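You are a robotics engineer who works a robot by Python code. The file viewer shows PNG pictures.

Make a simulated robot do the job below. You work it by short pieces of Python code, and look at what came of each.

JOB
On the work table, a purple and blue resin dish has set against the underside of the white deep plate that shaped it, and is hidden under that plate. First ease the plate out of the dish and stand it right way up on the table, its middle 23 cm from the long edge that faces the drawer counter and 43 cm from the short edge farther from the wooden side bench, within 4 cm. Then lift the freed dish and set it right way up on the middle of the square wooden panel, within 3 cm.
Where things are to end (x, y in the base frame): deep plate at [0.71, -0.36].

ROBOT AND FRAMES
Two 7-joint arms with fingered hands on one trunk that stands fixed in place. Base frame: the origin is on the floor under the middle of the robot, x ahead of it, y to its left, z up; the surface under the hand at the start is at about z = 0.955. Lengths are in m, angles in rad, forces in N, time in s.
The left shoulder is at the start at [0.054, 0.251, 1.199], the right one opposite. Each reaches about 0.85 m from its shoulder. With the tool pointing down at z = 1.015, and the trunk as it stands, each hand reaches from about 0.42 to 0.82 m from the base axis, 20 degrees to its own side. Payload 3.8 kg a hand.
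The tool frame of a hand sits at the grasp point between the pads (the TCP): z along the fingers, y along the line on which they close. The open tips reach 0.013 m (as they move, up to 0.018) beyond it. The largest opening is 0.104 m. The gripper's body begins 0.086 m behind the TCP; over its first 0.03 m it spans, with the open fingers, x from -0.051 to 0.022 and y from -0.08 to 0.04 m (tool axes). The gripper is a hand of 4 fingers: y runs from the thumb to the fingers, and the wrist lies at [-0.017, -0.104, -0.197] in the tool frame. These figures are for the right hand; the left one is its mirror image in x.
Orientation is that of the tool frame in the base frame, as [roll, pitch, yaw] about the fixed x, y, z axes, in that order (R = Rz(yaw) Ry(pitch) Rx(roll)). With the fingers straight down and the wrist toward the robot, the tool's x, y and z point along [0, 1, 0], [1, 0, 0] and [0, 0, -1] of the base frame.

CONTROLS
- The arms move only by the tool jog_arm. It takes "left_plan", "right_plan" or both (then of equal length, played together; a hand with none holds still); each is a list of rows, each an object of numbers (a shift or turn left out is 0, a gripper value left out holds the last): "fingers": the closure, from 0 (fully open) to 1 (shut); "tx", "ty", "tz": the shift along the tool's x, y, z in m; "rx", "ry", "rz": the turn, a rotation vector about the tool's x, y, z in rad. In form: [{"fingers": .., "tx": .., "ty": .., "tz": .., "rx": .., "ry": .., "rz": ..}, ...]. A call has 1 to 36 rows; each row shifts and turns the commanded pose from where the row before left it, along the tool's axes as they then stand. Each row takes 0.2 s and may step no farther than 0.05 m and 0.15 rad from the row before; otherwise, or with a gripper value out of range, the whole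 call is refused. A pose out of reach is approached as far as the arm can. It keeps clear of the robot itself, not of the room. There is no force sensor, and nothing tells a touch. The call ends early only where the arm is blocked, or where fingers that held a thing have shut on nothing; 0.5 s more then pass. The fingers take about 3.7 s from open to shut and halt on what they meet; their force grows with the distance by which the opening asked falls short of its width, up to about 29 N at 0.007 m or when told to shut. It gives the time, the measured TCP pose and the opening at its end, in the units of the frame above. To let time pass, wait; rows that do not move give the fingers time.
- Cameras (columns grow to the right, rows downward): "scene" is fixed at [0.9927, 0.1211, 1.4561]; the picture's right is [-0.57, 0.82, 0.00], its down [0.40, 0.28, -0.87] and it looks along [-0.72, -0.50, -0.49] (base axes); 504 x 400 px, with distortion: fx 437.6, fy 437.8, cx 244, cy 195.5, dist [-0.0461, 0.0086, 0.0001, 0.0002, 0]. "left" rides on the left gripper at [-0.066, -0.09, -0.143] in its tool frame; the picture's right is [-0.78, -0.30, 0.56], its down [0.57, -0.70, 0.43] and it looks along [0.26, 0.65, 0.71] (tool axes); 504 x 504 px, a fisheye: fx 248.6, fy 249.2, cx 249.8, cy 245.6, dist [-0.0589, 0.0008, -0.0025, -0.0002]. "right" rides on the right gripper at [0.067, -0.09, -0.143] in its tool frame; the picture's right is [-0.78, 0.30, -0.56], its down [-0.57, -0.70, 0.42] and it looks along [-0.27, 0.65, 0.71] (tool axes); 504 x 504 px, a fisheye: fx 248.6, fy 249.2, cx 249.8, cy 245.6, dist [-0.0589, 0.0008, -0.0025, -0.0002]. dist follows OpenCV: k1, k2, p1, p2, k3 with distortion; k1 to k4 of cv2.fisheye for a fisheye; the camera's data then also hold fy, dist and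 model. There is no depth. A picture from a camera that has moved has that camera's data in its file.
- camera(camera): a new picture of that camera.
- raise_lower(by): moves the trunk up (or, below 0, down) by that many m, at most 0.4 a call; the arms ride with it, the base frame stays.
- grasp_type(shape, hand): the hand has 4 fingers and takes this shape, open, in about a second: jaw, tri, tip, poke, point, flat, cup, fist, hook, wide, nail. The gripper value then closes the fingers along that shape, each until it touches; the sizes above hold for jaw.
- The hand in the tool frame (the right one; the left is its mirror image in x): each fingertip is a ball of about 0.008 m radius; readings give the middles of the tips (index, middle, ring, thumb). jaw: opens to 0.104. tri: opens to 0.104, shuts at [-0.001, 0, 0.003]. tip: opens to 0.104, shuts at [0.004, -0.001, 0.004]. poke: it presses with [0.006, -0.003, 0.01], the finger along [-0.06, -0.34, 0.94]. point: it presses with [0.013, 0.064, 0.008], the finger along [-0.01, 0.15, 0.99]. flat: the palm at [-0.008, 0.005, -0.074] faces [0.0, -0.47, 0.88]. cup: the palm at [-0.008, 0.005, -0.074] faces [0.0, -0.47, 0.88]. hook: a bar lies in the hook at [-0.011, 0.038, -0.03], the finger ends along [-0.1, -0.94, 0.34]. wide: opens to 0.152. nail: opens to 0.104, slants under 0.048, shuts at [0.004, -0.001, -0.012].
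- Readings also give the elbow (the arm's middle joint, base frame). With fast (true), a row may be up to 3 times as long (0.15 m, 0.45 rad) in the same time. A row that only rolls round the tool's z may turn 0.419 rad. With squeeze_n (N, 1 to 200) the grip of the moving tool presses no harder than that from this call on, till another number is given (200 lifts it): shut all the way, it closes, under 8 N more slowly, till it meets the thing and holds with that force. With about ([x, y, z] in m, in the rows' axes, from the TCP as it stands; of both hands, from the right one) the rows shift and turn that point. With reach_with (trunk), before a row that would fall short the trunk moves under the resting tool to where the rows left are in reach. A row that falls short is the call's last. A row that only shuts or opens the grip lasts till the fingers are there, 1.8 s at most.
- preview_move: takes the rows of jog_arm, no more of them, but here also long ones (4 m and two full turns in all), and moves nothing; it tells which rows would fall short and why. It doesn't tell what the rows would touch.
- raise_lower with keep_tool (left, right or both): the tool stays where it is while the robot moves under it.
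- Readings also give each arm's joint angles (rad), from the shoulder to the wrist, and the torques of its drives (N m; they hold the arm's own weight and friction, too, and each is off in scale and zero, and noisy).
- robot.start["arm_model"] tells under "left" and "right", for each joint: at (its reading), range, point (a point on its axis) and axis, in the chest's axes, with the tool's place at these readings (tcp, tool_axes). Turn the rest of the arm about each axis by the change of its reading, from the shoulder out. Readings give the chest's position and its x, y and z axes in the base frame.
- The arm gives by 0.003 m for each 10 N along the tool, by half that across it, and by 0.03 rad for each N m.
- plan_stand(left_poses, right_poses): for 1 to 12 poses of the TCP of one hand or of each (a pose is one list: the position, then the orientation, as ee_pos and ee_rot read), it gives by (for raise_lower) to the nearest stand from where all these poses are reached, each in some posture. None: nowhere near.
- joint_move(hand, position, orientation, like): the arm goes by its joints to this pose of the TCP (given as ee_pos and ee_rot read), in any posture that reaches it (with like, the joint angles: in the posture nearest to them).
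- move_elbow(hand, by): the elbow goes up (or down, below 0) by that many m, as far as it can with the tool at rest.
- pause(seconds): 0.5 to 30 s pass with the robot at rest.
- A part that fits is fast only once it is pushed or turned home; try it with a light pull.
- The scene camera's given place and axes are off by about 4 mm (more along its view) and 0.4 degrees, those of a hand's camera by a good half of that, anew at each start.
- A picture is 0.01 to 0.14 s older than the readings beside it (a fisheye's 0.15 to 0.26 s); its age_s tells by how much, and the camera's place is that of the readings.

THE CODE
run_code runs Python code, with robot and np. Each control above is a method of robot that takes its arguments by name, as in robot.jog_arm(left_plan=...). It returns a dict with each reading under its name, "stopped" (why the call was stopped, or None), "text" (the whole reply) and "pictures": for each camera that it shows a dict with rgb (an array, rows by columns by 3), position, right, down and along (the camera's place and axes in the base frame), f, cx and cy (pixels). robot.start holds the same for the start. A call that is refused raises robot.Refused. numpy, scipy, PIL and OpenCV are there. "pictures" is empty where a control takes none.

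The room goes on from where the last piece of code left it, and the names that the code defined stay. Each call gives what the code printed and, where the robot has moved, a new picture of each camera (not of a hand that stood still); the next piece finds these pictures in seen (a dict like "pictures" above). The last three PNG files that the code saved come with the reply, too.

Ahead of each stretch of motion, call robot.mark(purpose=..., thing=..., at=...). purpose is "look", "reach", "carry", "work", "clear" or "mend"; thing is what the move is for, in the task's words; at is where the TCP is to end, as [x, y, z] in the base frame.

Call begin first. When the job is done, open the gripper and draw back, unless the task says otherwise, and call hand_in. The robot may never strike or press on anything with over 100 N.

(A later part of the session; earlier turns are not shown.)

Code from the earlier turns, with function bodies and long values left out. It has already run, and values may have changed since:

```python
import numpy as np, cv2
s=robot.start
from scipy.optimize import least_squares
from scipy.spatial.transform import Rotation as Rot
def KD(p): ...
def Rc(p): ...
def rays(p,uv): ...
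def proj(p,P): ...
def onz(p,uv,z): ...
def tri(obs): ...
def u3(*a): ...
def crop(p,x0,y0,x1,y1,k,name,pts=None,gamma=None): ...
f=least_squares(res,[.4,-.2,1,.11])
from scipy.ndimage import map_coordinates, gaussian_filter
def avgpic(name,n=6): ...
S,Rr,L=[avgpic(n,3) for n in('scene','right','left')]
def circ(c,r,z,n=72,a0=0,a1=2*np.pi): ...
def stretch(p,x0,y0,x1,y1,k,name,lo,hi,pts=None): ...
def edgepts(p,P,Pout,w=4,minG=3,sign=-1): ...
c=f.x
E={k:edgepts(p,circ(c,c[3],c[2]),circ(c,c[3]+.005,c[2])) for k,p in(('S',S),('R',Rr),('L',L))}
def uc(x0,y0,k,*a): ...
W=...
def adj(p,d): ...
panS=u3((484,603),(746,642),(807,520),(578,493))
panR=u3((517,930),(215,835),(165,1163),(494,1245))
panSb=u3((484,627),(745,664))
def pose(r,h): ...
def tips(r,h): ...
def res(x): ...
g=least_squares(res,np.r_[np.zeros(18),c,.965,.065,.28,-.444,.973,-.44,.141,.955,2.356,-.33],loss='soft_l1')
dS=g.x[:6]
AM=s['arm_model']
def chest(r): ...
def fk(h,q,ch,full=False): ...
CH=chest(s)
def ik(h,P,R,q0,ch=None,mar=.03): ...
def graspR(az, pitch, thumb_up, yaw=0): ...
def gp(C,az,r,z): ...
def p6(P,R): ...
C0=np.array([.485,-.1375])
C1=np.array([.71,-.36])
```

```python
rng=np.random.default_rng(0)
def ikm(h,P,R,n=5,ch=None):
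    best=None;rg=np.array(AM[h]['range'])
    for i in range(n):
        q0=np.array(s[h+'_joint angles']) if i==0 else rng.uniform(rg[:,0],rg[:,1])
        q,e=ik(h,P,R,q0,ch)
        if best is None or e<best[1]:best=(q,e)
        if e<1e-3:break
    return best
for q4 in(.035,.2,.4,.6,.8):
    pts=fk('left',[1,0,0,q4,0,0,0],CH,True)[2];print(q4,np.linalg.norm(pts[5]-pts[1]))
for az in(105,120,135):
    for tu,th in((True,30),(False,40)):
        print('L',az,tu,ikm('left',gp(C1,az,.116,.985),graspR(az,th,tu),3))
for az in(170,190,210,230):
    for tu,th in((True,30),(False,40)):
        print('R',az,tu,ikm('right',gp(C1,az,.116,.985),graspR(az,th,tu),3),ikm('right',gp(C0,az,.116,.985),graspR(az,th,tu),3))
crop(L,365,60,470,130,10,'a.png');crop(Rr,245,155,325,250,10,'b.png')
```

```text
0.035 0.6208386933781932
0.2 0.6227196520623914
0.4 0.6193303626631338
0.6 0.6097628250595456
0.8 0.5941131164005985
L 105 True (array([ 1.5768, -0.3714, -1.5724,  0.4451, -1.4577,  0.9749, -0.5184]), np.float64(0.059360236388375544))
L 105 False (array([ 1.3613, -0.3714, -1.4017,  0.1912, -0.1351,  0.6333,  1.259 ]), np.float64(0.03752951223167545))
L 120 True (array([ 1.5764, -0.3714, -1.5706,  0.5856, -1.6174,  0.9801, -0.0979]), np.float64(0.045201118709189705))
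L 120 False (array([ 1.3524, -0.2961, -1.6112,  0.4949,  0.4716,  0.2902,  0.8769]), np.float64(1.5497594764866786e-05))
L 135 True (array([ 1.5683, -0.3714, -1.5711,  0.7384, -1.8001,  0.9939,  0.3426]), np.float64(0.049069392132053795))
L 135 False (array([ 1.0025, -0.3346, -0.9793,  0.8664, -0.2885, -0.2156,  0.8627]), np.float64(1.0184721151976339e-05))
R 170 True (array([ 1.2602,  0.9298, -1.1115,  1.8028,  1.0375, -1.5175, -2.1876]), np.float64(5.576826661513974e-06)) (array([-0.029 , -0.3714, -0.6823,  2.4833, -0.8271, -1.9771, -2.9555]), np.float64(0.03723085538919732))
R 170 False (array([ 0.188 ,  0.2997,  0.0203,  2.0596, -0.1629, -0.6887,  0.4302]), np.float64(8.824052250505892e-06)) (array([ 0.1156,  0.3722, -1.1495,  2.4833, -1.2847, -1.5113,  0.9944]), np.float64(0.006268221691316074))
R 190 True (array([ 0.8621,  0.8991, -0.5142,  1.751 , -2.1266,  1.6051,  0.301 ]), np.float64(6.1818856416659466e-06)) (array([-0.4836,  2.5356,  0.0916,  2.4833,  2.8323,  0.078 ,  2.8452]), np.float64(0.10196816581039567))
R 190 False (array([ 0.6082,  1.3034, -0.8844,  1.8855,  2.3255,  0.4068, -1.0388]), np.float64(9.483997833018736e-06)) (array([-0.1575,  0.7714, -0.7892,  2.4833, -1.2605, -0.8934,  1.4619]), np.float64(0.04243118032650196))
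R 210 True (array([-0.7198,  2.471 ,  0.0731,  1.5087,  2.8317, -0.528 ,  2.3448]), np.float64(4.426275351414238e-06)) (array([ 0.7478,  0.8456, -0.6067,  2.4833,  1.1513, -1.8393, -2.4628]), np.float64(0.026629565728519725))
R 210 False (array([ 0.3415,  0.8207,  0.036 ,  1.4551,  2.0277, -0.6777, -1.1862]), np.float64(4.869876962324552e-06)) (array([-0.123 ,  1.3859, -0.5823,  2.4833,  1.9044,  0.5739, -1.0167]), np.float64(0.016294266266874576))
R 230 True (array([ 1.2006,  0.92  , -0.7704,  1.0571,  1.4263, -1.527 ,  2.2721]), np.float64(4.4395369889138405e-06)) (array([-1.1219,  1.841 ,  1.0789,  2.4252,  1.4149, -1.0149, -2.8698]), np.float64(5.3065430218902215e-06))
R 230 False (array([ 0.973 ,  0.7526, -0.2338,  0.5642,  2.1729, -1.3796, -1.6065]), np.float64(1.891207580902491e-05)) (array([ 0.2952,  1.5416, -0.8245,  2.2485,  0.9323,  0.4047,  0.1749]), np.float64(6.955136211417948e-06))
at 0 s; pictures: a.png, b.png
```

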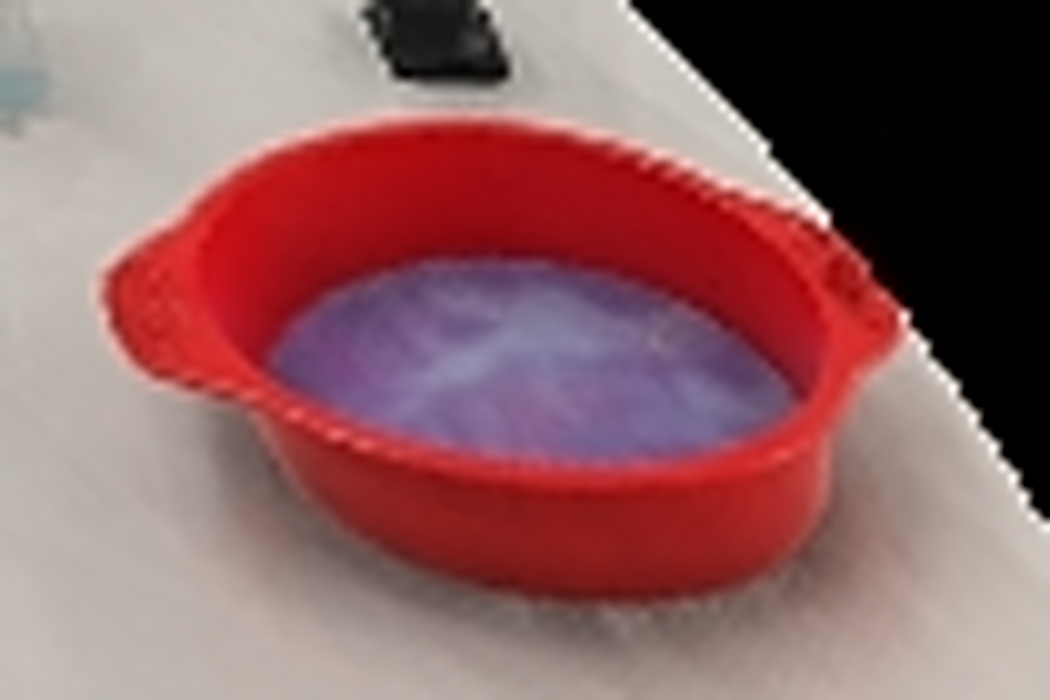

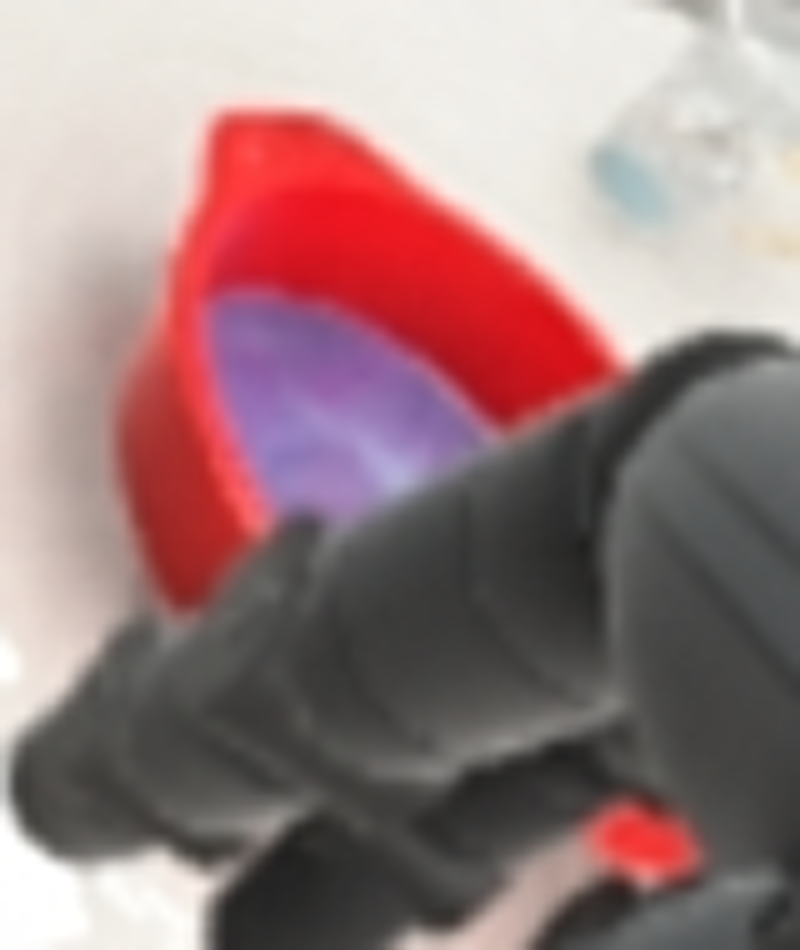

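```python
def row(A,B,fingers=None):
    t=A[1].T@(B[0]-A[0]);r=Rot.from_matrix(A[1].T@B[1]).as_rotvec()
    d=dict(zip(('tx','ty','tz','rx','ry','rz'),[float(v) for v in np.r_[t,r]]))
    if fingers is not None:d['fingers']=float(fingers)
    return d
def longrows(A,poses):
    o=[]
    for B in poses:o.append(row(A,B));A=B
    return o
q=onz(L,uc(365,60,10,(270,365),(350,285),(480,258),(640,285),(760,355),(800,410)),.962)
ff=least_squares(lambda x:np.hypot(q[:,0]-x[0],q[:,1]-x[1])-x[2],[.87,-.67,.1]);print('mould disc',ff.x)
import time
for az0,az1,yw in((120,120,0),(135,135,0),(150,150,0)):
    t0=time.time()
    ps=[(gp(C0,az0,.16,1.02),graspR(az0,40,False,yw)),(gp(C0,az0,.116,.985),graspR(az0,40,False,yw))]+[(gp(C0+(C1-C0)*k,az1,.116,1.0),graspR(az1,40,False,yw)) for k in(.5,.6,.7,.8,.9,1)]
    o=robot.preview_move(left_plan=longrows(pose(s,'left'),ps));print(az0,o['text'],time.time()-t0)
```

```text
mould disc [ 0.8746 -0.6602  0.0968]
120 every row is in reach
left fingertips at the last pose, as now bent (base frame): [[0.66, -0.299, 1.045], [0.681, -0.289, 1.045], [0.7, -0.274, 1.048], [0.632, -0.226, 0.955]] 0.2492506504058838
135 left hand would fall short: row 1, 2 (row 1: joint 4 at its end (1 is at the shoulder); short by 0.077 m and 0.332 rad; another posture of the arm reaches the last pose; with reach_with the robot looks for a place from which the rows are in reach)
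left fingertips at the last pose, as now bent (base frame): [[0.646, -0.314, 1.045], [0.663, -0.298, 1.045], [0.678, -0.279, 1.048], [0.599, -0.25, 0.955]] 0.5686554908752441
150 left hand would fall short: row 1, 2, 3 (row 1: the arm would meet the robot's body; short by 0.088 m and 0.314 rad; another posture of the arm reaches the last pose; with reach_with the robot looks for a place from which the rows are in reach)
left fingertips at the last pose, as now bent (base frame): [[0.637, -0.332, 1.045], [0.649, -0.312, 1.045], [0.659, -0.29, 1.048], [0.575, -0.282, 0.955]] 1.0341994762420654
at 0 s; pictures: scene
```

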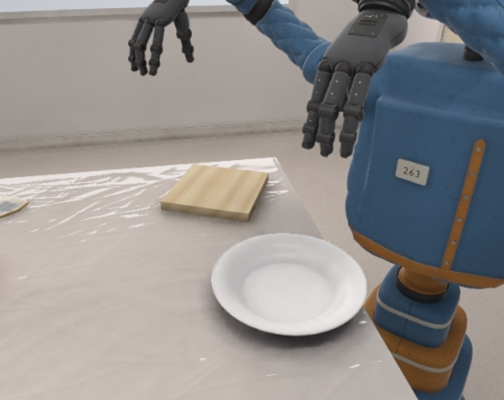

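```python
def GR(az,psi,pitch,slope=25):
    # thumb under, fingers on top; approach from azimuth az+psi; finger row lies in the wall's tangent plane
    a=np.radians(az);b=np.radians(az+psi);t=np.radians(pitch);al=np.radians(slope);up=np.array([0,0,1.])
    n=-np.array([np.cos(a),np.sin(a),0])*np.sin(al)+up*np.cos(al)
    z=-np.array([np.cos(b),np.sin(b),0])*np.cos(t)-up*np.sin(t)
    x=np.cross(n,z);x/=np.linalg.norm(x);return np.stack([x,np.cross(z,x),z],1)
WR={'right':np.array([-.017,-.104,-.197]),'left':np.array([.017,-.104,-.197])}
CAM={'right':np.array([.067,-.09,-.143]),'left':np.array([-.066,-.09,-.143])}
SH={'left':np.array([.0546,.2501,1.1988]),'right':np.array([.0548,-.2512,1.1988])}
for h,opts in(('left',[(120,0),(110,15),(105,20),(100,25),(100,30),(95,30),(90,35)]),('right',[(230,0),(240,-15),(245,-20),(250,-25),(255,-30),(260,-30),(260,-40)])):
  for az,psi in opts:
    R=GR(az,psi,43);o=[]
    for C in(C0,C1):
        P=gp(C,az,.109,.982);w=P+R@WR[h];o+=[w,round(np.linalg.norm(w-SH[h]),3)]
    P=gp(C0,az,.109,.982)
    ps=[(P-R[:,2]*.04+gp([0,0],az,.03,0),R),(P,R)]+[(gp(C0+(C1-C0)*k,az,.109,1.03),R) for k in(0,.5,.8,1)]+[(gp(C1,az,.109,.978),R),(gp(C1,az,.109,.978)+gp([0,0],az+psi,.04,.015),R)]
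    print(h,az,psi,o,'cam',P+R@CAM[h],robot.preview_move(**{h+'_plan':longrows(pose(s,h),ps)})['text'].split('\n')[0][:150])
```

```text
left 120 0 [array([0.3377, 0.1516, 1.0403]), np.float64(0.339), array([ 0.5627, -0.0709,  1.0403]), np.float64(0.622)] cam [0.2904 0.0676 1.0137] every row is in reach
left 110 15 [array([0.3491, 0.1561, 1.0422]), np.float64(0.347), array([ 0.5741, -0.0664,  1.0422]), np.float64(0.628)] cam [0.3046 0.0732 1.0086] left hand would fall short: row 7 (row 7: joint 2 at its end (1 is at the shoulder); short by 0.009 m and 0.0 rad; another posture of the arm reaches 
left 105 20 [array([0.3618, 0.1605, 1.0431]), np.float64(0.356), array([ 0.5868, -0.062 ,  1.0431]), np.float64(0.636)] cam [0.3159 0.0793 1.0071] left hand would fall short: row 7 (row 7: joint 2 at its end (1 is at the shoulder); short by 0.044 m and 0.0 rad; another posture of the arm reaches 
left 100 25 [array([0.3746, 0.164 , 1.044 ]), np.float64(0.366), array([ 0.5996, -0.0585,  1.044 ]), np.float64(0.645)] cam [0.3275 0.0845 1.0057] left hand would fall short: row 6, 7 (row 6: joint 2 at its end (1 is at the shoulder); short by 0.01 m and 0.0 rad; another posture of the arm reache
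left 100 30 [array([0.3614, 0.1569, 1.0451]), np.float64(0.356), array([ 0.5864, -0.0656,  1.0451]), np.float64(0.637)] cam [0.3202 0.0753 1.0045] left hand would fall short: row 6, 7 (row 6: joint 2 at its end (1 is at the shoulder); short by 0.003 m and 0.0 rad; another posture of the arm reach
left 95 30 [array([0.3875, 0.1665, 1.0451]), np.float64(0.376), array([ 0.6125, -0.056 ,  1.0451]), np.float64(0.655)] cam [0.3394 0.0888 1.0045] left hand would fall short: row 6, 7 (row 6: the arm is stretched; short by 0.021 m and 0.0 rad; another posture of the arm reaches the last pose; wit
left 90 35 [array([0.4004, 0.1681, 1.0462]), np.float64(0.387), array([ 0.6254, -0.0544,  1.0462]), np.float64(0.665)] cam [0.3513 0.0922 1.0034] left hand would fall short: row 6, 7 (row 6: joint 2 at its end (1 is at the shoulder); short by 0.032 m and 0.0 rad; the last pose is in reach with t
right 230 0 [array([ 0.2898, -0.3966,  1.0403]), np.float64(0.319), array([ 0.5148, -0.6191,  1.0403]), np.float64(0.61)] cam [ 0.2569 -0.3051  1.0137] right hand would fall short: row 2, 3, 4, 5, 6, 7, 8 (row 2: joint 3, 5 at its end (1 is at the shoulder); short by 0.056 m and 0.0 rad; another postu
right 240 -15 [array([ 0.3002, -0.4031,  1.0422]), np.float64(0.328), array([ 0.5252, -0.6256,  1.0422]), np.float64(0.621)] cam [ 0.27   -0.313   1.0085] right hand would fall short: row 2, 3, 4, 5, 6, 7, 8 (row 2: joint 3, 5 at its end (1 is at the shoulder); short by 0.059 m and 0.0 rad; another postu
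right 245 -20 [array([ 0.3119, -0.4096,  1.0431]), np.float64(0.34), array([ 0.5369, -0.6321,  1.0431]), np.float64(0.634)] cam [ 0.2801 -0.321   1.007 ] right hand would fall short: row 2, 3, 4, 5, 6, 7, 8 (row 2: joint 3, 5 at its end (1 is at the shoulder); short by 0.064 m and 0.0 rad; the last pose
right 250 -25 [array([ 0.3239, -0.4152,  1.044 ]), np.float64(0.351), array([ 0.5489, -0.6377,  1.044 ]), np.float64(0.646)] cam [ 0.2906 -0.3282  1.0056] right hand would fall short: row 1, 2, 3, 4, 5, 6, 7, 8 (row 1: joint 3, 5 at its end (1 is at the shoulder); short by 0.005 m and 0.017 rad; the last
right 255 -30 [array([ 0.3362, -0.42  ,  1.0451]), np.float64(0.362), array([ 0.5612, -0.6425,  1.0451]), np.float64(0.658)] cam [ 0.3015 -0.3345  1.0043] right hand would fall short: row 1, 2, 3, 4, 5, 6, 7, 8 (row 1: joint 3, 5 at its end (1 is at the shoulder); short by 0.01 m and 0.035 rad; the last 
right 260 -30 [array([ 0.3614, -0.4319,  1.0451]), np.float64(0.388), array([ 0.5864, -0.6544,  1.0451]), np.float64(0.685)] cam [ 0.3193 -0.3498  1.0043] right hand would fall short: row 1, 2, 3, 4, 5, 6, 7, 8 (row 1: joint 3, 5 at its end (1 is at the shoulder); short by 0.021 m and 0.087 rad; the last
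right 260 -40 [array([ 0.3365, -0.4147,  1.0473]), np.float64(0.359), array([ 0.5615, -0.6372,  1.0473]), np.float64(0.655)] cam [ 0.3066 -0.3296  1.0022] right hand would fall short: row 1, 2, 3, 4, 5, 6, 7, 8 (row 1: joint 3, 5 at its end (1 is at the shoulder); short by 0.011 m and 0.035 rad; the last
at 0 s; pictures: scene
```

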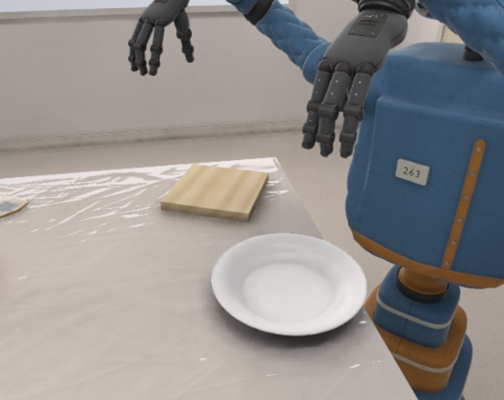

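```python
R=GR(180,0,43)
for zw in(1.04,1.2):
  out=[]
  for xw in np.arange(.58,.90,.02):
    P=np.array([xw,-.25,zw])-R@WR['right']
    out.append((round(xw,2),robot.plan_stand(right_poses=[p6(P,R)])['text']))
  print(zw,out)
for az,psi in((100,25),(95,30),(90,35),(85,40),(80,30)):
    R=GR(az,psi,43);print(robot.preview_move(left_plan=longrows(pose(s,'left'),[(gp(C0,az,.109,.982),R),(gp(C1,az,.109,.978),R)]))['text'])
for az,psi in((245,-20),(255,-30),(260,-30)):
    R=GR(az,psi,43);print(robot.preview_move(right_plan=longrows(pose(s,'right'),[(gp(C1,az,.109,.978),R)]))['text'])
d=rays(S,u3((1240,517),(1340,825),(1060,700),(1140,295)))
for x in(.15,.18,.21):print(x,S['position']+d*((x-S['position'][0])/d[:,0])[:,None])
```

```text
1.04 [(np.float64(0.58), 'by: -0.1'), (np.float64(0.6), 'by: -0.2'), (np.float64(0.62), 'by: -0.2'), (np.float64(0.64), 'by: -0.3'), (np.float64(0.66), 'by: -0.3'), (np.float64(0.68), 'by: -0.3'), (np.float64(0.7), 'by: -0.3'), (np.float64(0.72), 'by: -0.3'), (np.float64(0.74), 'by: -0.3'), (np.float64(0.76), 'by: None'), (np.float64(0.78), 'by: None'), (np.float64(0.8), 'by: None'), (np.float64(0.82), 'by: None'), (np.float64(0.84), 'by: None'), (np.float64(0.86), 'by: None'), (np.float64(0.88), 'by: None'), (np.float64(0.9), 'by: None')]
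1.2 [(np.float64(0.58), 'by: -0.2'), (np.float64(0.6), 'by: -0.2'), (np.float64(0.62), 'by: -0.2'), (np.float64(0.64), 'by: -0.2'), (np.float64(0.66), 'by: -0.2'), (np.float64(0.68), 'by: None'), (np.float64(0.7), 'by: None'), (np.float64(0.72), 'by: None'), (np.float64(0.74), 'by: None'), (np.float64(0.76), 'by: None'), (np.float64(0.78), 'by: None'), (np.float64(0.8), 'by: None'), (np.float64(0.82), 'by: None'), (np.float64(0.84), 'by: None'), (np.float64(0.86), 'by: None'), (np.float64(0.88), 'by: None'), (np.float64(0.9), 'by: None')]
left hand would fall short: row 2 (row 2: the arm is stretched; short by 0.026 m and 0.0 rad; the last pose is in reach with the trunk moved by -0.05 m; with reach_with the robot looks for a place from which the rows are in reach)
left fingertips at the last pose, as now bent (base frame): [[0.694, -0.298, 1.018], [0.714, -0.289, 1.022], [0.734, -0.275, 1.028], [0.676, -0.213, 0.936]]
left hand would fall short: row 2 (row 2: the arm is stretched; short by 0.036 m and 0.0 rad; the last pose is in reach with the trunk moved by -0.2 m; with reach_with the robot looks for a place from which the rows are in reach)
left fingertips at the last pose, as now bent (base frame): [[0.701, -0.297, 1.018], [0.722, -0.288, 1.022], [0.742, -0.276, 1.028], [0.687, -0.211, 0.936]]
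left hand would fall short: row 2 (row 2: the arm is stretched; short by 0.047 m and 0.0 rad; the last pose is in reach with the trunk moved by -0.1 m; with reach_with the robot looks for a place from which the rows are in reach)
left fingertips at the last pose, as now bent (base frame): [[0.708, -0.297, 1.017], [0.73, -0.289, 1.022], [0.749, -0.277, 1.029], [0.699, -0.209, 0.937]]
left hand would fall short: row 2 (row 2: the arm is stretched; short by 0.056 m and 0.0 rad; the last pose is in reach with the trunk moved by -0.15 m; with reach_with the robot looks for a place from which the rows are in reach)
left fingertips at the last pose, as now bent (base frame): [[0.716, -0.298, 1.016], [0.737, -0.291, 1.021], [0.757, -0.279, 1.029], [0.71, -0.209, 0.937]]
left hand would fall short: row 2 (row 2: the arm is stretched; short by 0.107 m and 0.0 rad; the last pose is in reach with the trunk moved by -0.3 m; with reach_with the robot looks for a place from which the rows are in reach)
left fingertips at the last pose, as now bent (base frame): [[0.717, -0.298, 1.018], [0.74, -0.295, 1.022], [0.762, -0.287, 1.028], [0.727, -0.21, 0.936]]
right hand would fall short: row 1 (row 1: the arm is stretched; short by 0.011 m and 0.035 rad; the last pose is in reach with the trunk moved by -0.15 m; with reach_with the robot looks for a place from which the rows are in reach)
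right fingertips at the last pose, as now bent (base frame): [[0.676, -0.415, 1.019], [0.694, -0.428, 1.022], [0.71, -0.446, 1.026], [0.64, -0.493, 0.936]]
right hand would fall short: row 1 (row 1: the arm is stretched; short by 0.032 m and 0.087 rad; the last pose is in reach with the trunk moved by -0.1 m; with reach_with the robot looks for a place from which the rows are in reach)
right fingertips at the last pose, as now bent (base frame): [[0.69, -0.419, 1.018], [0.709, -0.431, 1.022], [0.726, -0.448, 1.028], [0.661, -0.502, 0.936]]
right hand would fall short: row 1 (row 1: the arm is stretched; short by 0.054 m and 0.175 rad; the last pose is in reach with the trunk moved by -0.2 m; with reach_with the robot looks for a place from which the rows are in reach)
right fingertips at the last pose, as now bent (base frame): [[0.695, -0.42, 1.018], [0.715, -0.431, 1.022], [0.733, -0.446, 1.028], [0.674, -0.505, 0.936]]
0.15 [[ 0.15   -0.0474  1.0689]
 [ 0.15    0.0641  0.8561]
 [ 0.15   -0.152   0.8807]
 [ 0.15   -0.1377  1.2056]]
0.18 [[ 0.18   -0.0414  1.0827]
 [ 0.18    0.0661  0.8774]
 [ 0.18   -0.1423  0.9011]
 [ 0.18   -0.1284  1.2145]]
0.21 [[ 0.21   -0.0354  1.0965]
 [ 0.21    0.0681  0.8988]
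 [ 0.21   -0.1325  0.9216]
 [ 0.21   -0.1192  1.2234]]
at 0 s; pictures: scene
```

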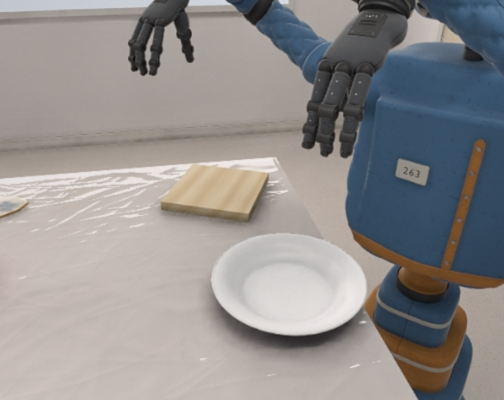

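```python
robot.mark(purpose="reach",thing="white deep plate",at=[float(v) for v in gp(C0,250,.109,.982)])
for h in('left','right'): o=robot.grasp_type(shape='tri',hand=h)
o=robot.raise_lower(by=-0.11);print(o['text']);cur=o
```

```text
clock: 3.7
left_ee_pos: [0.4914, -0.0771, 1.1541]
left_ee_rot: [3.138, 0.001, 1.573]
left_gripper_width: 0.1037
left_shape: tri
left_fingertips: [[-0.0117, 0.0588, 0.0032], [0.0118, 0.06, 0.0043], [0.0303, -0.007, -0.054], [0.0002, -0.0601, 0.0012]]
left_joint angles: [2.086, -0.066, -1.075, 1.461, 1.157, -2.018, 1.354]
left_joint torques: [11.59, 4.54, 4.77, -0.08, -0.84, 0.35, 0.46]
left_elbow: [0.3861, 0.2048, 1.2063]
right_ee_pos: [0.3445, -0.501, 1.1537]
right_ee_rot: [3.137, -0.005, 1.571]
right_gripper_width: 0.1041
right_shape: tri
right_fingertips: [[0.0119, 0.0593, 0.0035], [-0.0111, 0.0601, 0.0046], [-0.0303, -0.0078, -0.054], [-0.0002, -0.0607, 0.0013]]
right_joint angles: [1.227, 1.977, -0.323, 1.927, 1.958, -1.531, 0.206]
right_joint torques: [1.24, 4.77, 4.71, -1.56, -0.14, 0.81, 0.13]
right_elbow: [0.0001, -0.5515, 1.1731]
trunk travel left (down, up): [-0.241, 0.515]
chest position: [0.0702, -0.002, 1.0914]
chest axes: [[0.983, 0.0003, -0.1834], [0.0, 1.0, 0.0017], [0.1834, -0.0017, 0.983]]
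at 4 s; pictures: scene, right, left
```

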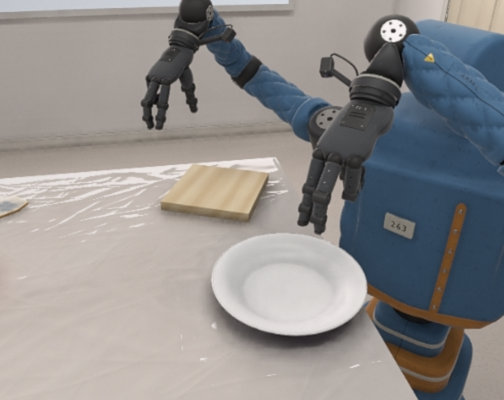

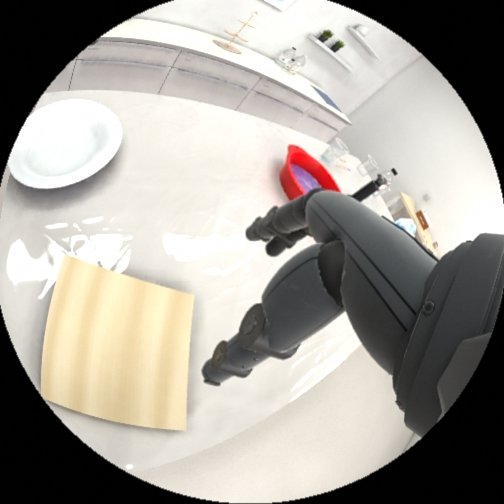

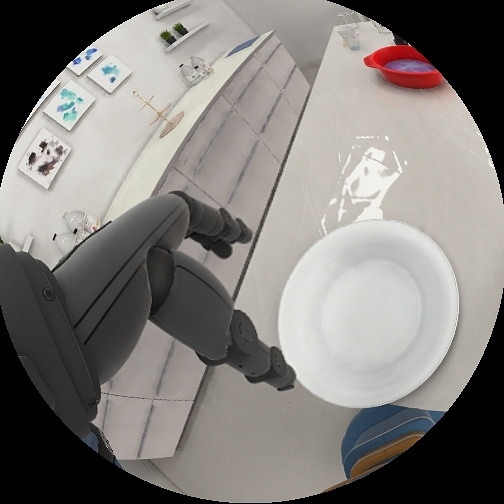

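```python
P1={k:dict(v) for k,v in seen.items()};r1=cur
CH=chest(cur)
Sa=adj(seen['scene'],dS)
pts=[]
for h in('left','right'):
    P,R=pose(cur,h);pts+=list(proj(Sa,np.vstack([tips(cur,h),P+R@WR[h],P+R@CAM[h],cur[h+'_elbow']])))
    print(h,[(X-Sa['position'])@Sa['along']/437.6 for X in(P+R@WR[h],P+R@CAM[h],np.array(cur[h+'_elbow']))])
crop(Sa,270,0,504,240,6,'a.png',pts);crop(Sa,125,0,360,160,6,'b.png',pts)
for h in SH: SH[h]=fk(h,cur[h+'_joint angles'],CH,True)[2][1]
print(SH)
for h,opts in(('left',[(115,0),(110,10),(105,15),(105,20),(100,25),(95,30)]),('right',[(235,0),(240,-10),(245,-15),(245,-20),(250,-25),(255,-30)])):
  for az,psi in opts:
    R=GR(az,psi,44);o=[]
    for C in(C0,C1):
        P=gp(C,az,.109,.982);w=P+R@WR[h];o+=[round(np.linalg.norm(w-SH[h]),3)]
    P=gp(C0,az,.109,.982)
    ps=[(P-R[:,2]*.04+gp([0,0],az,.03,0),R),(P,R)]+[(gp(C0+(C1-C0)*k,az,.109,1.03),R) for k in(0,.5,.8,1)]+[(gp(C1,az,.109,.978),R),(gp(C1,az,.109,.978)+gp([0,0],az+psi,.04,.015),R)]
    print(h,az,psi,o,robot.preview_move(**{h+'_plan':longrows(pose(cur,h),ps)})['text'].split('\n')[0][:150])
```

```text
left [np.float64(0.0013073688313916848), np.float64(0.0014383174560480185), np.float64(0.0011702772854425367)]
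right [np.float64(0.0020684632206191453), np.float64(0.0020097787781464677), np.float64(0.0026960127209042996)]
{'left': array([0.0868, 0.2508, 1.0889]), 'right': array([ 0.0869, -0.2505,  1.089 ])}
left 115 0 [np.float64(0.294), np.float64(0.592)] every row is in reach
left 110 10 [np.float64(0.293), np.float64(0.592)] every row is in reach
left 105 15 [np.float64(0.304), np.float64(0.6)] every row is in reach
left 105 20 [np.float64(0.293), np.float64(0.592)] every row is in reach
left 100 25 [np.float64(0.304), np.float64(0.601)] every row is in reach
left 95 30 [np.float64(0.316), np.float64(0.611)] every row is in reach
right 235 0 [np.float64(0.282), np.float64(0.594)] right hand would fall short: row 4, 5, 6, 7, 8 (row 4: joint 3, 5 at its end (1 is at the shoulder); short by 0.03 m and 0.0 rad; another posture of t
right 240 -10 [np.float64(0.281), np.float64(0.593)] right hand would fall short: row 4, 5, 6, 7, 8 (row 4: joint 3, 5 at its end (1 is at the shoulder); short by 0.026 m and 0.0 rad; another posture of 
right 245 -15 [np.float64(0.294), np.float64(0.606)] right hand would fall short: row 4, 5, 6, 7, 8 (row 4: joint 5 at its end (1 is at the shoulder); short by 0.047 m and 0.0 rad; another posture of the
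right 245 -20 [np.float64(0.279), np.float64(0.592)] every row is in reach
right 250 -25 [np.float64(0.292), np.float64(0.604)] every row is in reach
right 255 -30 [np.float64(0.304), np.float64(0.617)] every row is in reach
at 4 s; pictures: scene, a.png, b.png
```

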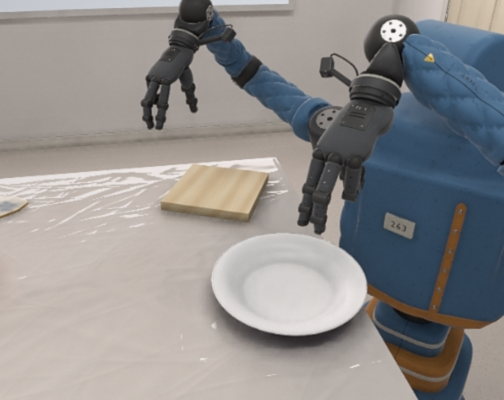

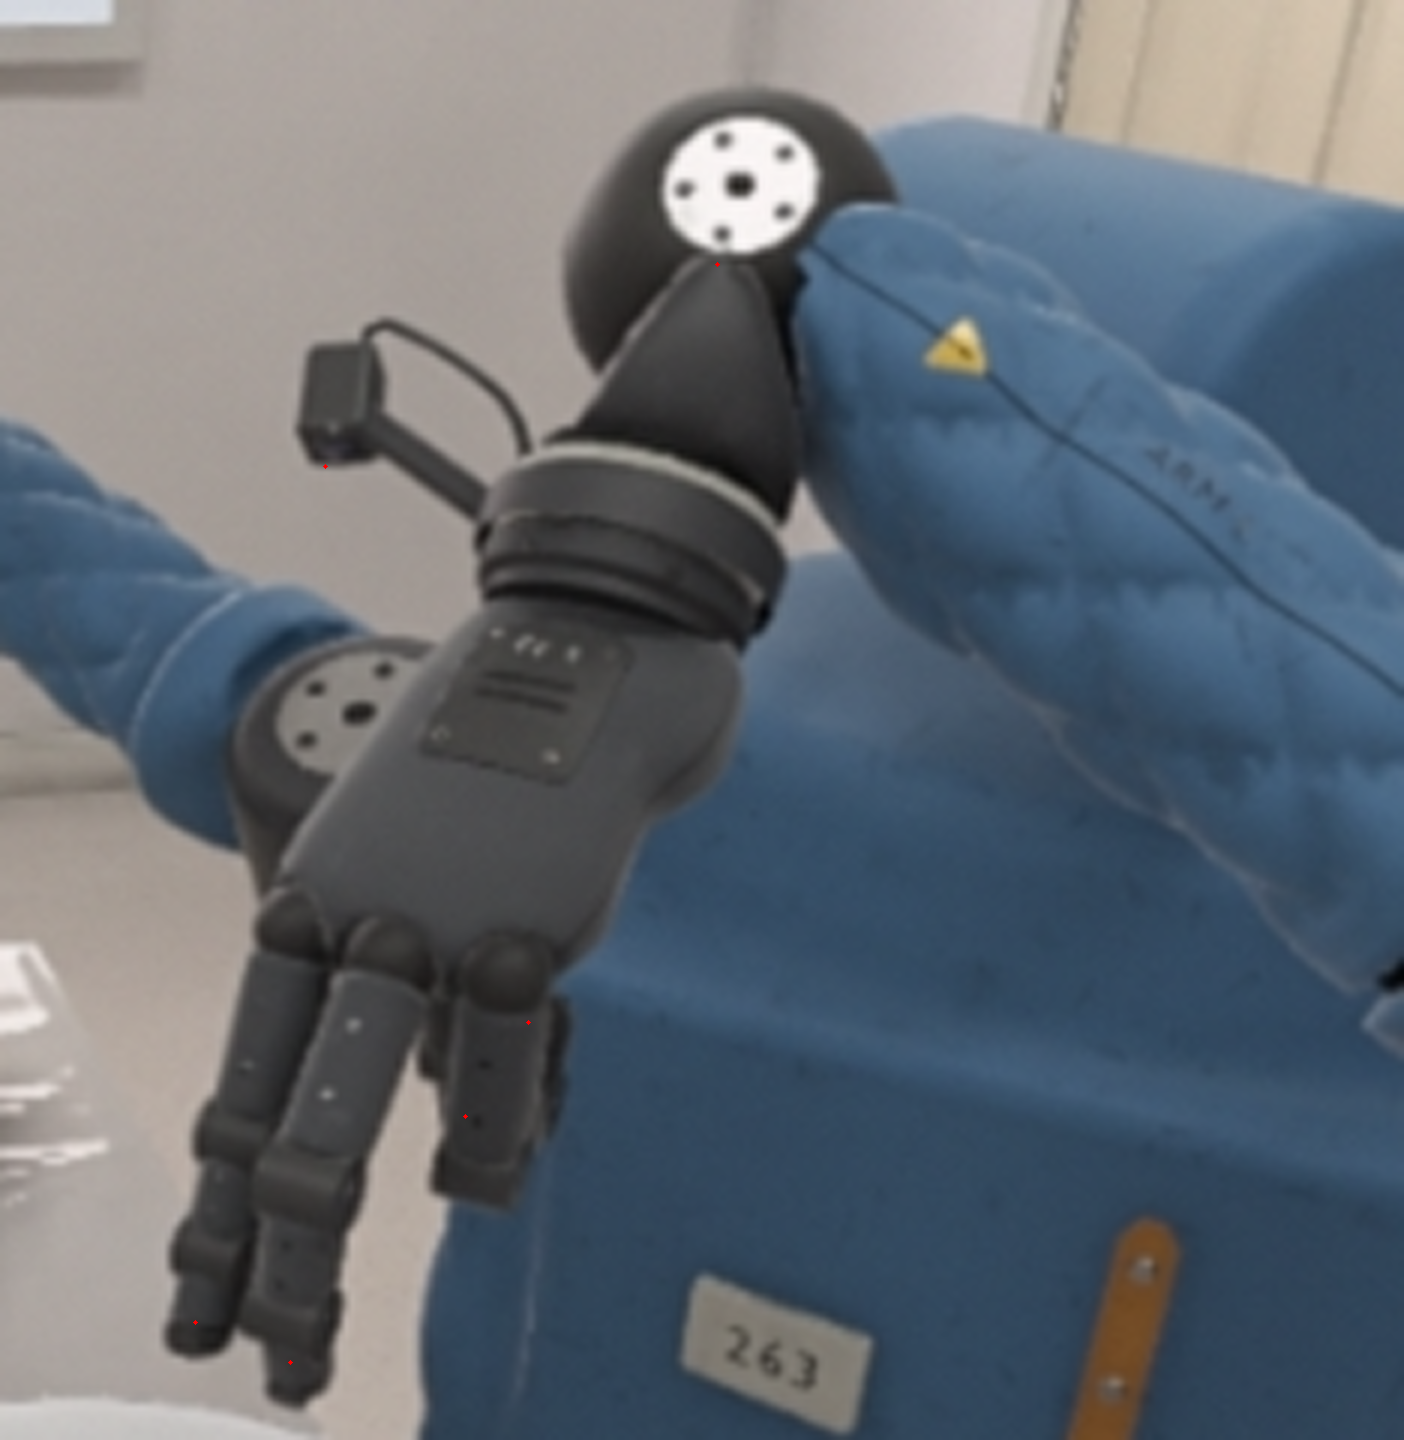

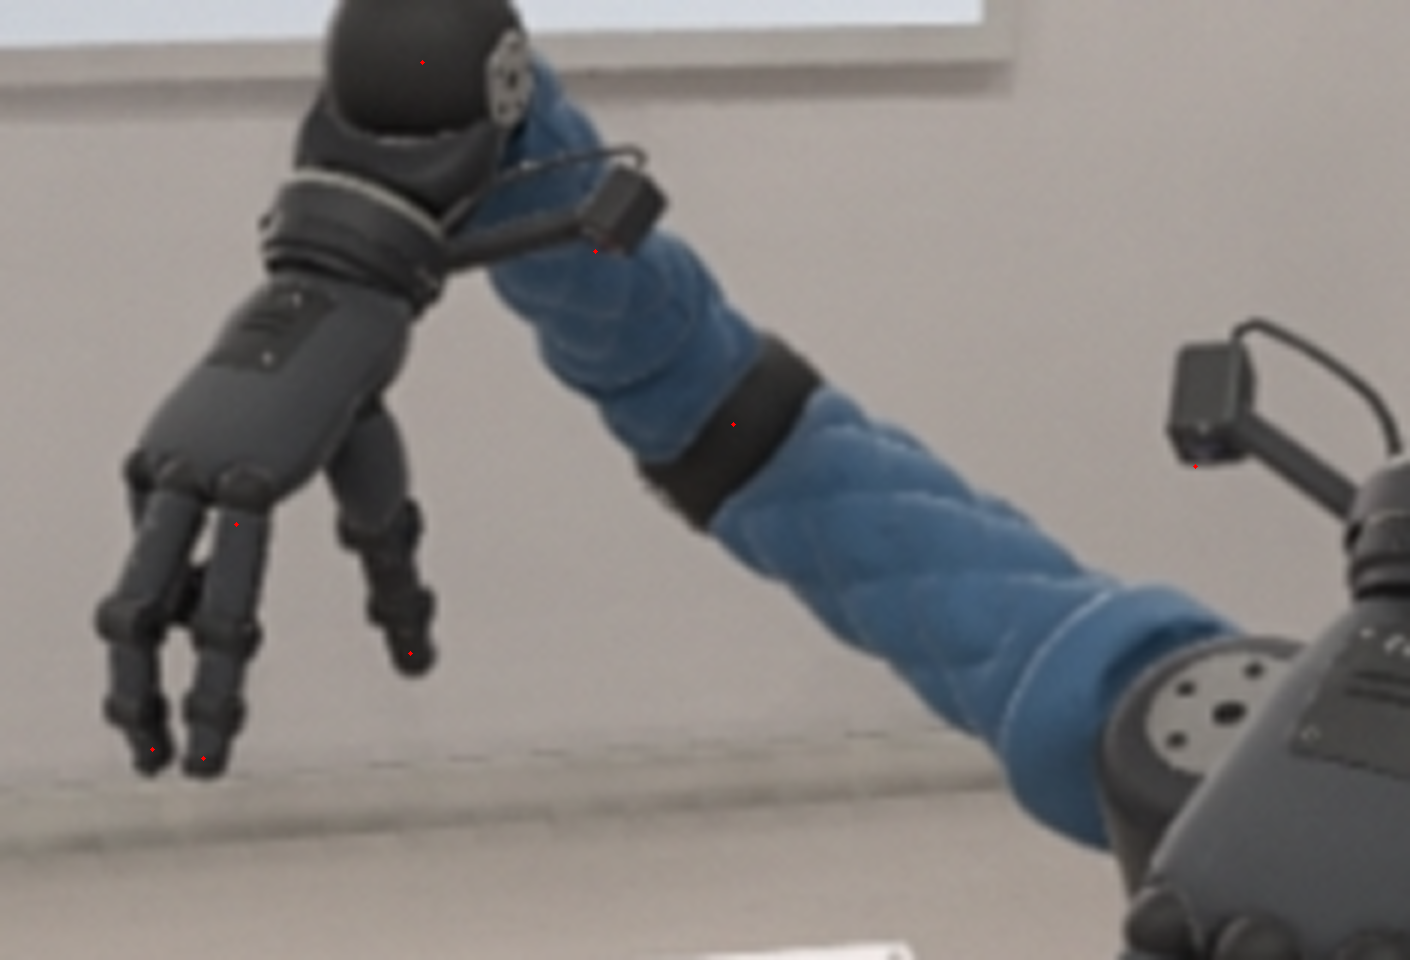

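```python
def elbow_ang(h,q):
    pts=fk(h,q,CH,True)[2];S_,E_,W_=pts[1],pts[3],pts[5];a=(W_-S_)/np.linalg.norm(W_-S_)
    u=np.array([0,0,1.])-a*a[2];u/=np.linalg.norm(u);v=np.cross(a,u)*(1 if h=='right' else -1)
    return np.degrees(np.arctan2((E_-S_)@u,(E_-S_)@v)),E_
def ike(h,P,R,ang,q0):
    def r(q):
        p,Rt=fk(h,q,CH);return np.r_[p-P,.2*Rot.from_matrix(Rt@R.T).as_rotvec(),(elbow_ang(h,q)[0]-ang)*.002,.0002*(q-q0)]
    o=least_squares(r,q0,max_nfev=40);return o.x,np.linalg.norm(o.fun[:7])
print(elbow_ang('right',cur['right_joint angles']),elbow_ang('left',cur['left_joint angles']))
for h,az,psi in(('right',249,-24),('left',102,23)):
  R=GR(az,psi,44)
  for k in(0,.3,.6,1):
    for ang in(-10,10,30,50,70):
        q,e=ike(h,gp(C0+(C1-C0)*k,az,.109,.985),R,ang,np.array([.5,1.,-1,1.8,2 if h=='right' else 0,-.5,0]));print(h,k,ang,np.round(q,2),round(e,4),elbow_ang(h,q)[1])
```

```text
(np.float64(-19.70815935043239), array([-0.0017, -0.5504,  1.1729])) (np.float64(-8.138043277743737), array([0.3845, 0.2037, 1.2069]))
right 0 -10 [ 2.71  1.84 -2.55  2.37  2.19 -0.36 -0.94] 0.0 [ 0.067  -0.5659  1.0186]
right 0 10 [ 1.09  1.72 -1.11  2.37  0.24  0.23  1.08] 0.0 [ 0.0777 -0.5732  1.1131]
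right 0 30 [ 0.25  1.96 -0.45  2.37  1.11  0.45  0.28] 0.0 [ 0.1062 -0.5533  1.202 ]
right 0 50 [-0.    2.25 -0.39  2.37  1.37  0.77  0.09] 0.0 [ 0.1492 -0.5084  1.2744]
right 0 70 [-0.17  2.54 -0.43  2.37  1.51  1.1   0.04] 0.0 [ 0.2016 -0.4441  1.3217]
right 0.3 -10 [ 0.    1.37  0.2   2.01  2.54 -0.55 -1.29] 0.0 [ 0.1049 -0.5674  1.025 ]
right 0.3 10 [ 0.34  1.65 -0.35  2.01  3.25 -0.47 -1.9 ] 0.0 [ 0.1118 -0.5726  1.1098]
right 0.3 30 [-0.01  1.93 -0.2   2.01  0.75  0.6   0.7 ] 0.0 [ 0.136  -0.5543  1.1894]
right 0.3 50 [-0.15  2.21 -0.28  2.01  1.12  0.85  0.43] 0.0 [ 0.1744 -0.5147  1.2544]
right 0.3 70 [-0.29  2.48 -0.39  2.01  1.36  1.14  0.31] 0.0 [ 0.2224 -0.4585  1.2968]
right 0.6 -10 [ 0.82  1.35 -0.58  1.59  2.7  -0.78 -1.46] 0.0 [ 0.1591 -0.5612  1.0334]
right 0.6 10 [ 2.14  1.41 -2.13  1.59  3.21 -0.73 -1.84] 0.0 [ 0.1635 -0.5648  1.1028]
right 0.6 30 [-0.46  1.93  0.23  1.59  3.7  -0.81 -2.19] 0.0 [ 0.1826 -0.5495  1.1681]
right 0.6 50 [-0.42  2.17 -0.06  1.59  0.95  0.99  0.71] 0.0 [ 0.214  -0.5173  1.2212]
right 0.6 70 [-0.48  2.41 -0.27  1.59  4.38 -1.22 -2.56] 0.0 [ 0.2539 -0.472   1.2559]
right 1 -10 [ 1.52  1.02 -1.23  0.71  2.82 -1.23 -1.66] 0.0 [ 0.2754 -0.5115  1.0547]
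right 1 10 [ 1.75  1.03 -1.75  0.71  3.19 -1.21 -1.79] 0.0 [ 0.2768 -0.5127  1.0826]
right 1 30 [ 1.95  0.99 -2.25  0.71  3.56 -1.24 -1.92] 0.0 [ 0.2842 -0.5065  1.1088]
right 1 50 [ 2.07  0.89 -2.68  0.71  3.92 -1.31 -2.03] 0.0 [ 0.2968 -0.4936  1.1301]
right 1 70 [ 2.12  0.78 -3.04  0.71  4.26 -1.42 -2.1 ] 0.0 [ 0.313  -0.4756  1.1441]
left 0 -10 [ 1.45  0.78 -1.39  2.33  0.31 -0.52  0.95] 0.0 [0.3271 0.4562 1.0191]
left 0 10 [ 1.88  0.76 -1.86  2.33 -0.18 -0.5   1.64] 0.0 [0.3389 0.4525 1.1128]
left 0 30 [ 2.24  0.62 -2.25  2.33 -0.57 -0.62  2.22] 0.0 [0.3403 0.4181 1.2008]
left 0 50 [ 2.48  0.39 -2.53  2.33 -0.75 -0.83  2.62] 0.0 [0.3311 0.3573 1.2726]
left 0 70 [ 2.63  0.12 -2.73  2.33 -0.81 -1.06  2.91] 0.0 [0.3125 0.2774 1.3194]
left 0.3 -10 [ 1.52  0.52 -1.43  2.    0.36 -0.45  0.92] 0.0 [0.3738 0.3862 1.0252]
left 0.3 10 [ 1.85  0.51 -1.8   2.   -0.14 -0.41  1.65] 0.0 [0.3817 0.3827 1.1094]
left 0.3 30 [ 2.13  0.4  -2.13  2.   -0.55 -0.52  2.29] 0.0 [0.3773 0.3529 1.1886]
left 0.3 50 [ 2.36  0.22 -2.41  2.   -0.72 -0.7   2.72] 0.0 [0.3613 0.3005 1.2532]
left 0.3 70 [ 2.53 -0.01 -2.63  2.   -0.76 -0.91  3.03] 0.0 [0.3354 0.2317 1.2953]
left 0.6 -10 [ 1.57  0.27 -1.45  1.6   0.51 -0.32  0.76] 0.0 [0.4005 0.308  1.0332]
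left 0.6 10 [ 1.81  0.26 -1.77  1.6  -0.14 -0.26  1.68] 0.0 [0.4056 0.3053 1.1028]
left 0.6 30 [ 2.05  0.18 -2.07  1.6  -0.65 -0.37  2.46] 0.0 [0.3992 0.2817 1.1681]
left 0.6 50 [ 2.24  0.03 -2.35  1.6  -0.81 -0.55  2.9 ] 0.0 [0.382  0.24   1.2213]
left 0.6 70 [ 2.39 -0.16 -2.59  1.6  -0.82 -0.74  3.19] 0.0 [0.3562 0.1853 1.2561]
left 1 -10 [ 1.63 -0.19 -1.45  0.76  2.13 -0.19 -0.88] 0.0 [0.3962 0.1626 1.0532]
left 1 10 [ 1.75 -0.19 -1.76  0.76  0.12  0.12  1.44] 0.0 [0.3979 0.1616 1.0837]
left 1 30 [ 1.87 -0.23 -2.06  0.76  1.12  0.2   0.76] 0.0 [0.3941 0.1517 1.1123]
left 1 50 [ 1.98 -0.3  -2.36  0.76 -1.59 -0.34  3.78] 0.0 [0.3852 0.1342 1.1356]
left 1 70 [ 2.06 -0.41 -2.66  0.76 -1.3  -0.47  3.82] 0.0 [0.3722 0.1112 1.1508]
at 4 s; pictures: none, as the robot has not moved
```

```python
G={'left':(102,23),'right':(248,-23)}
def gpose(h,C,r=.109,z=.982,back=0,up=0,pitch=44):
    az,psi=G[h];return gp(C,az,r,z)+gp([0,0],az+psi,back,up),GR(az,psi,pitch)
Pm,Rm=gpose('right',C0,back=.075,up=.085)
qm,e=ike('right',Pm,Rm,25,np.array([.3,2.,-.45,2.2,1.,.4,.3]));print(Pm,qm,e)
q0=np.array(cur['right_joint angles'])
for t in np.linspace(0,1,9):
    P,R,pts=fk('right',q0+(qm-q0)*t,CH,True);print(P,pts[3],pts[5],(P+np.array(cur['right_fingertips'])@R.T)[:,2].min())
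q=qm
for ps in [gpose('right',C0,back=.055,up=.022),gpose('right',C0),gpose('right',C0,up=.05)]+[gpose('right',C0+(C1-C0)*k,up=.05) for k in np.linspace(.1,1,10)]+[gpose('right',C1)]:
    q,e=ik('right',*ps,q);print(np.round(q,2),round(e,4),elbow_ang('right',q))
```

```text
[ 0.3911 -0.2916  1.067 ] [ 0.8928  2.1924 -0.8686  2.3903  0.6024  0.6044  0.9831] 8.740026534591729e-07
[ 0.3404 -0.4993  1.1568] [-0.0017 -0.5504  1.1729] [ 0.2349 -0.5167  1.3527] 1.1525355552374958
[ 0.3919 -0.5157  1.1523] [-0.0038 -0.5479  1.1793] [ 0.2532 -0.5091  1.3271] 1.13999134835364
[ 0.4343 -0.5237  1.1528] [-0.0056 -0.5452  1.186 ] [ 0.2676 -0.5023  1.2996] 1.1298563131847597
[ 0.4671 -0.5169  1.1544] [-0.0071 -0.5424  1.1928] [ 0.2778 -0.4959  1.2708] 1.1225135110941395
[ 0.4884 -0.4923  1.1525] [-0.0082 -0.5394  1.1999] [ 0.2837 -0.4899  1.2414] 1.1140020335737
[ 0.4949 -0.4512  1.1428] [-0.009  -0.5363  1.2071] [ 0.2854 -0.484   1.2122] 1.100341224115133
[ 0.4826 -0.3987  1.1235] [-0.0094 -0.5329  1.2145] [ 0.2829 -0.478   1.1838] 1.0794171202790537
[ 0.4482 -0.3425  1.0965] [-0.0094 -0.5294  1.2221] [ 0.2766 -0.4718  1.1567] 1.0522565809522446
[ 0.3911 -0.2916  1.067 ] [-0.0091 -0.5257  1.2299] [ 0.2668 -0.4653  1.1317] 1.0231450188492255
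[ 0.9   2.   -1.01  2.4   0.6   0.48  0.78] 0.0 (np.float64(22.946335204905704), array([ 0.0251, -0.5536,  1.1846]))
[ 0.83  1.75 -0.9   2.38  0.52  0.24  0.81] 0.0 (np.float64(13.618166908503976), array([ 0.0804, -0.5718,  1.128 ]))
[ 0.71  1.85 -0.63  2.39  0.5   0.26  1.  ] 0.0 (np.float64(14.559602234603865), array([ 0.0717, -0.5653,  1.163 ]))
[ 0.58  1.84 -0.53  2.27  0.44  0.34  1.07] 0.0 (np.float64(15.607627994196696), array([ 0.0823, -0.5651,  1.1655]))
[ 0.45  1.83 -0.41  2.16  0.37  0.42  1.13] 0.0 (np.float64(15.964408985305644), array([ 0.0946, -0.5653,  1.1643]))
[ 0.28  1.81 -0.25  2.03  0.32  0.5   1.18] 0.0 (np.float64(16.119948052109958), array([ 0.1086, -0.5652,  1.1619]))
[ 0.07  1.82 -0.06  1.9   0.33  0.58  1.19] 0.0 (np.float64(17.640509792845446), array([ 0.1252, -0.5631,  1.1642]))
[-0.13  1.87  0.09  1.76  0.39  0.68  1.16] 0.0 (np.float64(21.00694279263094), array([ 0.145, -0.558,  1.172]))
[-0.3   1.93  0.2   1.61  0.45  0.78  1.13] 0.0 (np.float64(25.156348396538434), array([ 0.1675, -0.5507,  1.1794]))
[-0.46  1.99  0.28  1.45  0.51  0.89  1.12] 0.0 (np.float64(29.611766339375492), array([ 0.1925, -0.5416,  1.1836]))
[-0.6   2.06  0.34  1.27  0.57  1.    1.12] 0.0 (np.float64(34.27060538849903), array([ 0.2198, -0.5304,  1.1828]))
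[-0.76  2.14  0.4   1.05  0.62  1.13  1.15] 0.0 (np.float64(39.26522054099673), array([ 0.2502, -0.5165,  1.1749]))
[-0.94  2.23  0.46  0.76  0.69  1.28  1.21] 0.0 (np.float64(45.042662919017644), array([ 0.2856, -0.4975,  1.1547]))
[-1.07  2.23  0.5   0.74  0.74  1.29  1.11] 0.0 (np.float64(47.778542440125484), array([ 0.2925, -0.4973,  1.1295]))
at 4 s; pictures: none, as the robot has not moved
```

```python
pp=p6(Pm,Rm)
cur=robot.joint_move(hand='right',position=pp[:3],orientation=pp[3:],like=[float(v) for v in qm]);print(cur['text'])
CH=chest(cur)
for h in G:
    ps=[gpose(h,C0,back=.05,up=.022),gpose(h,C0),gpose(h,C0,up=.05)]+[gpose(h,C0+(C1-C0)*k,up=.05) for k in np.linspace(.2,1,5)]+[gpose(h,C1,up=-.004),gpose(h,C1,back=.04,up=.015)]
    print(h,robot.preview_move(**{h+'_plan':longrows(pose(cur,h),ps)})['text'])
```

```text
Traceback (most recent call last):
  File "code14", line 3, in <module>
    cur=robot.joint_move(hand='right',position=pp[:3],orientation=pp[3:],like=[float(v) for v in qm]);print(cur['text'])
Refused: it found no way there; nothing moved
at 4 s; pictures: scene
```

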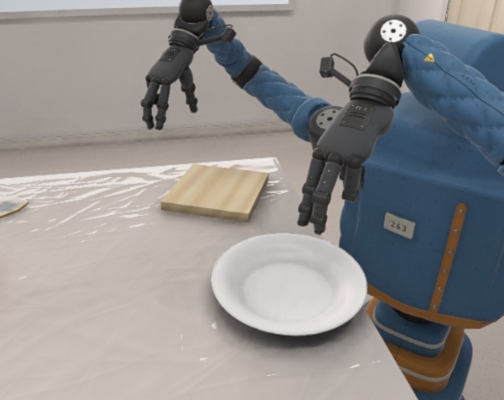

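```python
Pm=np.array([.42,-.335,1.08]);Rm=GR(258,-20,46)
qm,e=ike('right',Pm,Rm,25,np.array([.6,2.,-.6,2.2,.8,.5,.7]));print(Pm,qm,e)
for t in np.linspace(0,1,7):
    P,R,pts=fk('right',q0+(qm-q0)*t,CH,True);print(P,pts[3],pts[5],(P+np.array(cur['right_fingertips'])@R.T)[:,2].min())
pp=p6(Pm,Rm)
def prevall():
  for h in G:
    ps=[gpose(h,C0,back=.05,up=.022),gpose(h,C0),gpose(h,C0,up=.05)]+[gpose(h,C0+(C1-C0)*k,up=.05) for k in np.linspace(.2,1,5)]+[gpose(h,C1,up=-.004),gpose(h,C1,back=.04,up=.015)]
    print(h,robot.preview_move(**{h+'_plan':longrows(pose(cur,h),ps)})['text'])
try:
    cur=robot.joint_move(hand='right',position=pp[:3],orientation=pp[3:],like=[float(v) for v in qm]);print(cur['text'])
    CH=chest(cur);prevall()
except robot.Refused as ex: print('refused',ex)
```

```text
[ 0.42  -0.335  1.08 ] [ 0.6292  2.0746 -0.619   2.0217  0.3735  0.953   1.2207] 4.098405898245618e-07
[ 0.3404 -0.4993  1.1568] [-0.0017 -0.5504  1.1729] [ 0.2349 -0.5167  1.3527] 1.1525355552374958
[ 0.4269 -0.5336  1.1721] [ 0.0039 -0.549   1.183 ] [ 0.2652 -0.5183  1.3251] 1.1514033078012815
[ 0.4904 -0.5458  1.1981] [ 0.0106 -0.5475  1.1928] [ 0.2906 -0.5202  1.2941] 1.1608176072745138
[ 0.5292 -0.5188  1.2149] [ 0.0183 -0.546   1.2021] [ 0.3107 -0.5223  1.2603] 1.1674754176399553
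[ 0.5366 -0.4568  1.2016] [ 0.0272 -0.5444  1.2109] [ 0.3252 -0.5246  1.2247] 1.1511500356308277
[ 0.5019 -0.3846  1.1512] [ 0.037  -0.5428  1.2189] [ 0.334  -0.527   1.1881] 1.1031703054353406
[ 0.42  -0.335  1.08 ] [ 0.0479 -0.5411  1.2262] [ 0.3372 -0.5295  1.1516] 1.037439934692492
clock: 8.4
left_ee_pos: [0.4915, -0.0766, 1.1521]
left_ee_rot: [3.141, 0.0, 1.574]
left_gripper_width: 0.1037
left_shape: tri
left_fingertips: [[-0.0117, 0.0588, 0.0032], [0.0118, 0.06, 0.0043], [0.0303, -0.007, -0.054], [0.0002, -0.0601, 0.0012]]
left_joint angles: [2.084, -0.068, -1.075, 1.459, 1.157, -2.018, 1.353]
left_joint torques: [12.25, 4.77, 5.29, 0.0, -0.91, 0.27, 0.48]
left_elbow: [0.3858, 0.2023, 1.2056]
right_ee_pos: [0.4203, -0.3352, 1.0797]
right_ee_rot: [2.377, 0.107, 2.692]
right_gripper_width: 0.1041
right_shape: tri
right_fingertips: [[0.0119, 0.0593, 0.0035], [-0.0111, 0.0601, 0.0046], [-0.0303, -0.0078, -0.054], [-0.0002, -0.0607, 0.0013]]
right_joint angles: [0.653, 2.091, -0.635, 2.037, 0.384, 0.953, 1.22]
right_joint torques: [4.83, 9.93, 5.21, -1.66, 1.11, 0.36, 0.11]
right_elbow: [0.0389, -0.5406, 1.2289]
trunk travel left (down, up): [-0.241, 0.515]
chest position: [0.0718, -0.0012, 1.0899]
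chest axes: [[0.9828, 0.0003, -0.1844], [0.0, 1.0, 0.0017], [0.1844, -0.0017, 0.9828]]
left every row is in reach
left fingertips at the last pose, as now bent (base frame): [[0.669, -0.267, 1.037], [0.689, -0.257, 1.04], [0.666, -0.17, 1.035], [0.649, -0.181, 0.955]]
right every row is in reach
right fingertips at the last pose, as now bent (base frame): [[0.654, -0.443, 1.036], [0.673, -0.456, 1.039], [0.635, -0.538, 1.034], [0.62, -0.524, 0.955]]
at 8 s; pictures: scene, right
```

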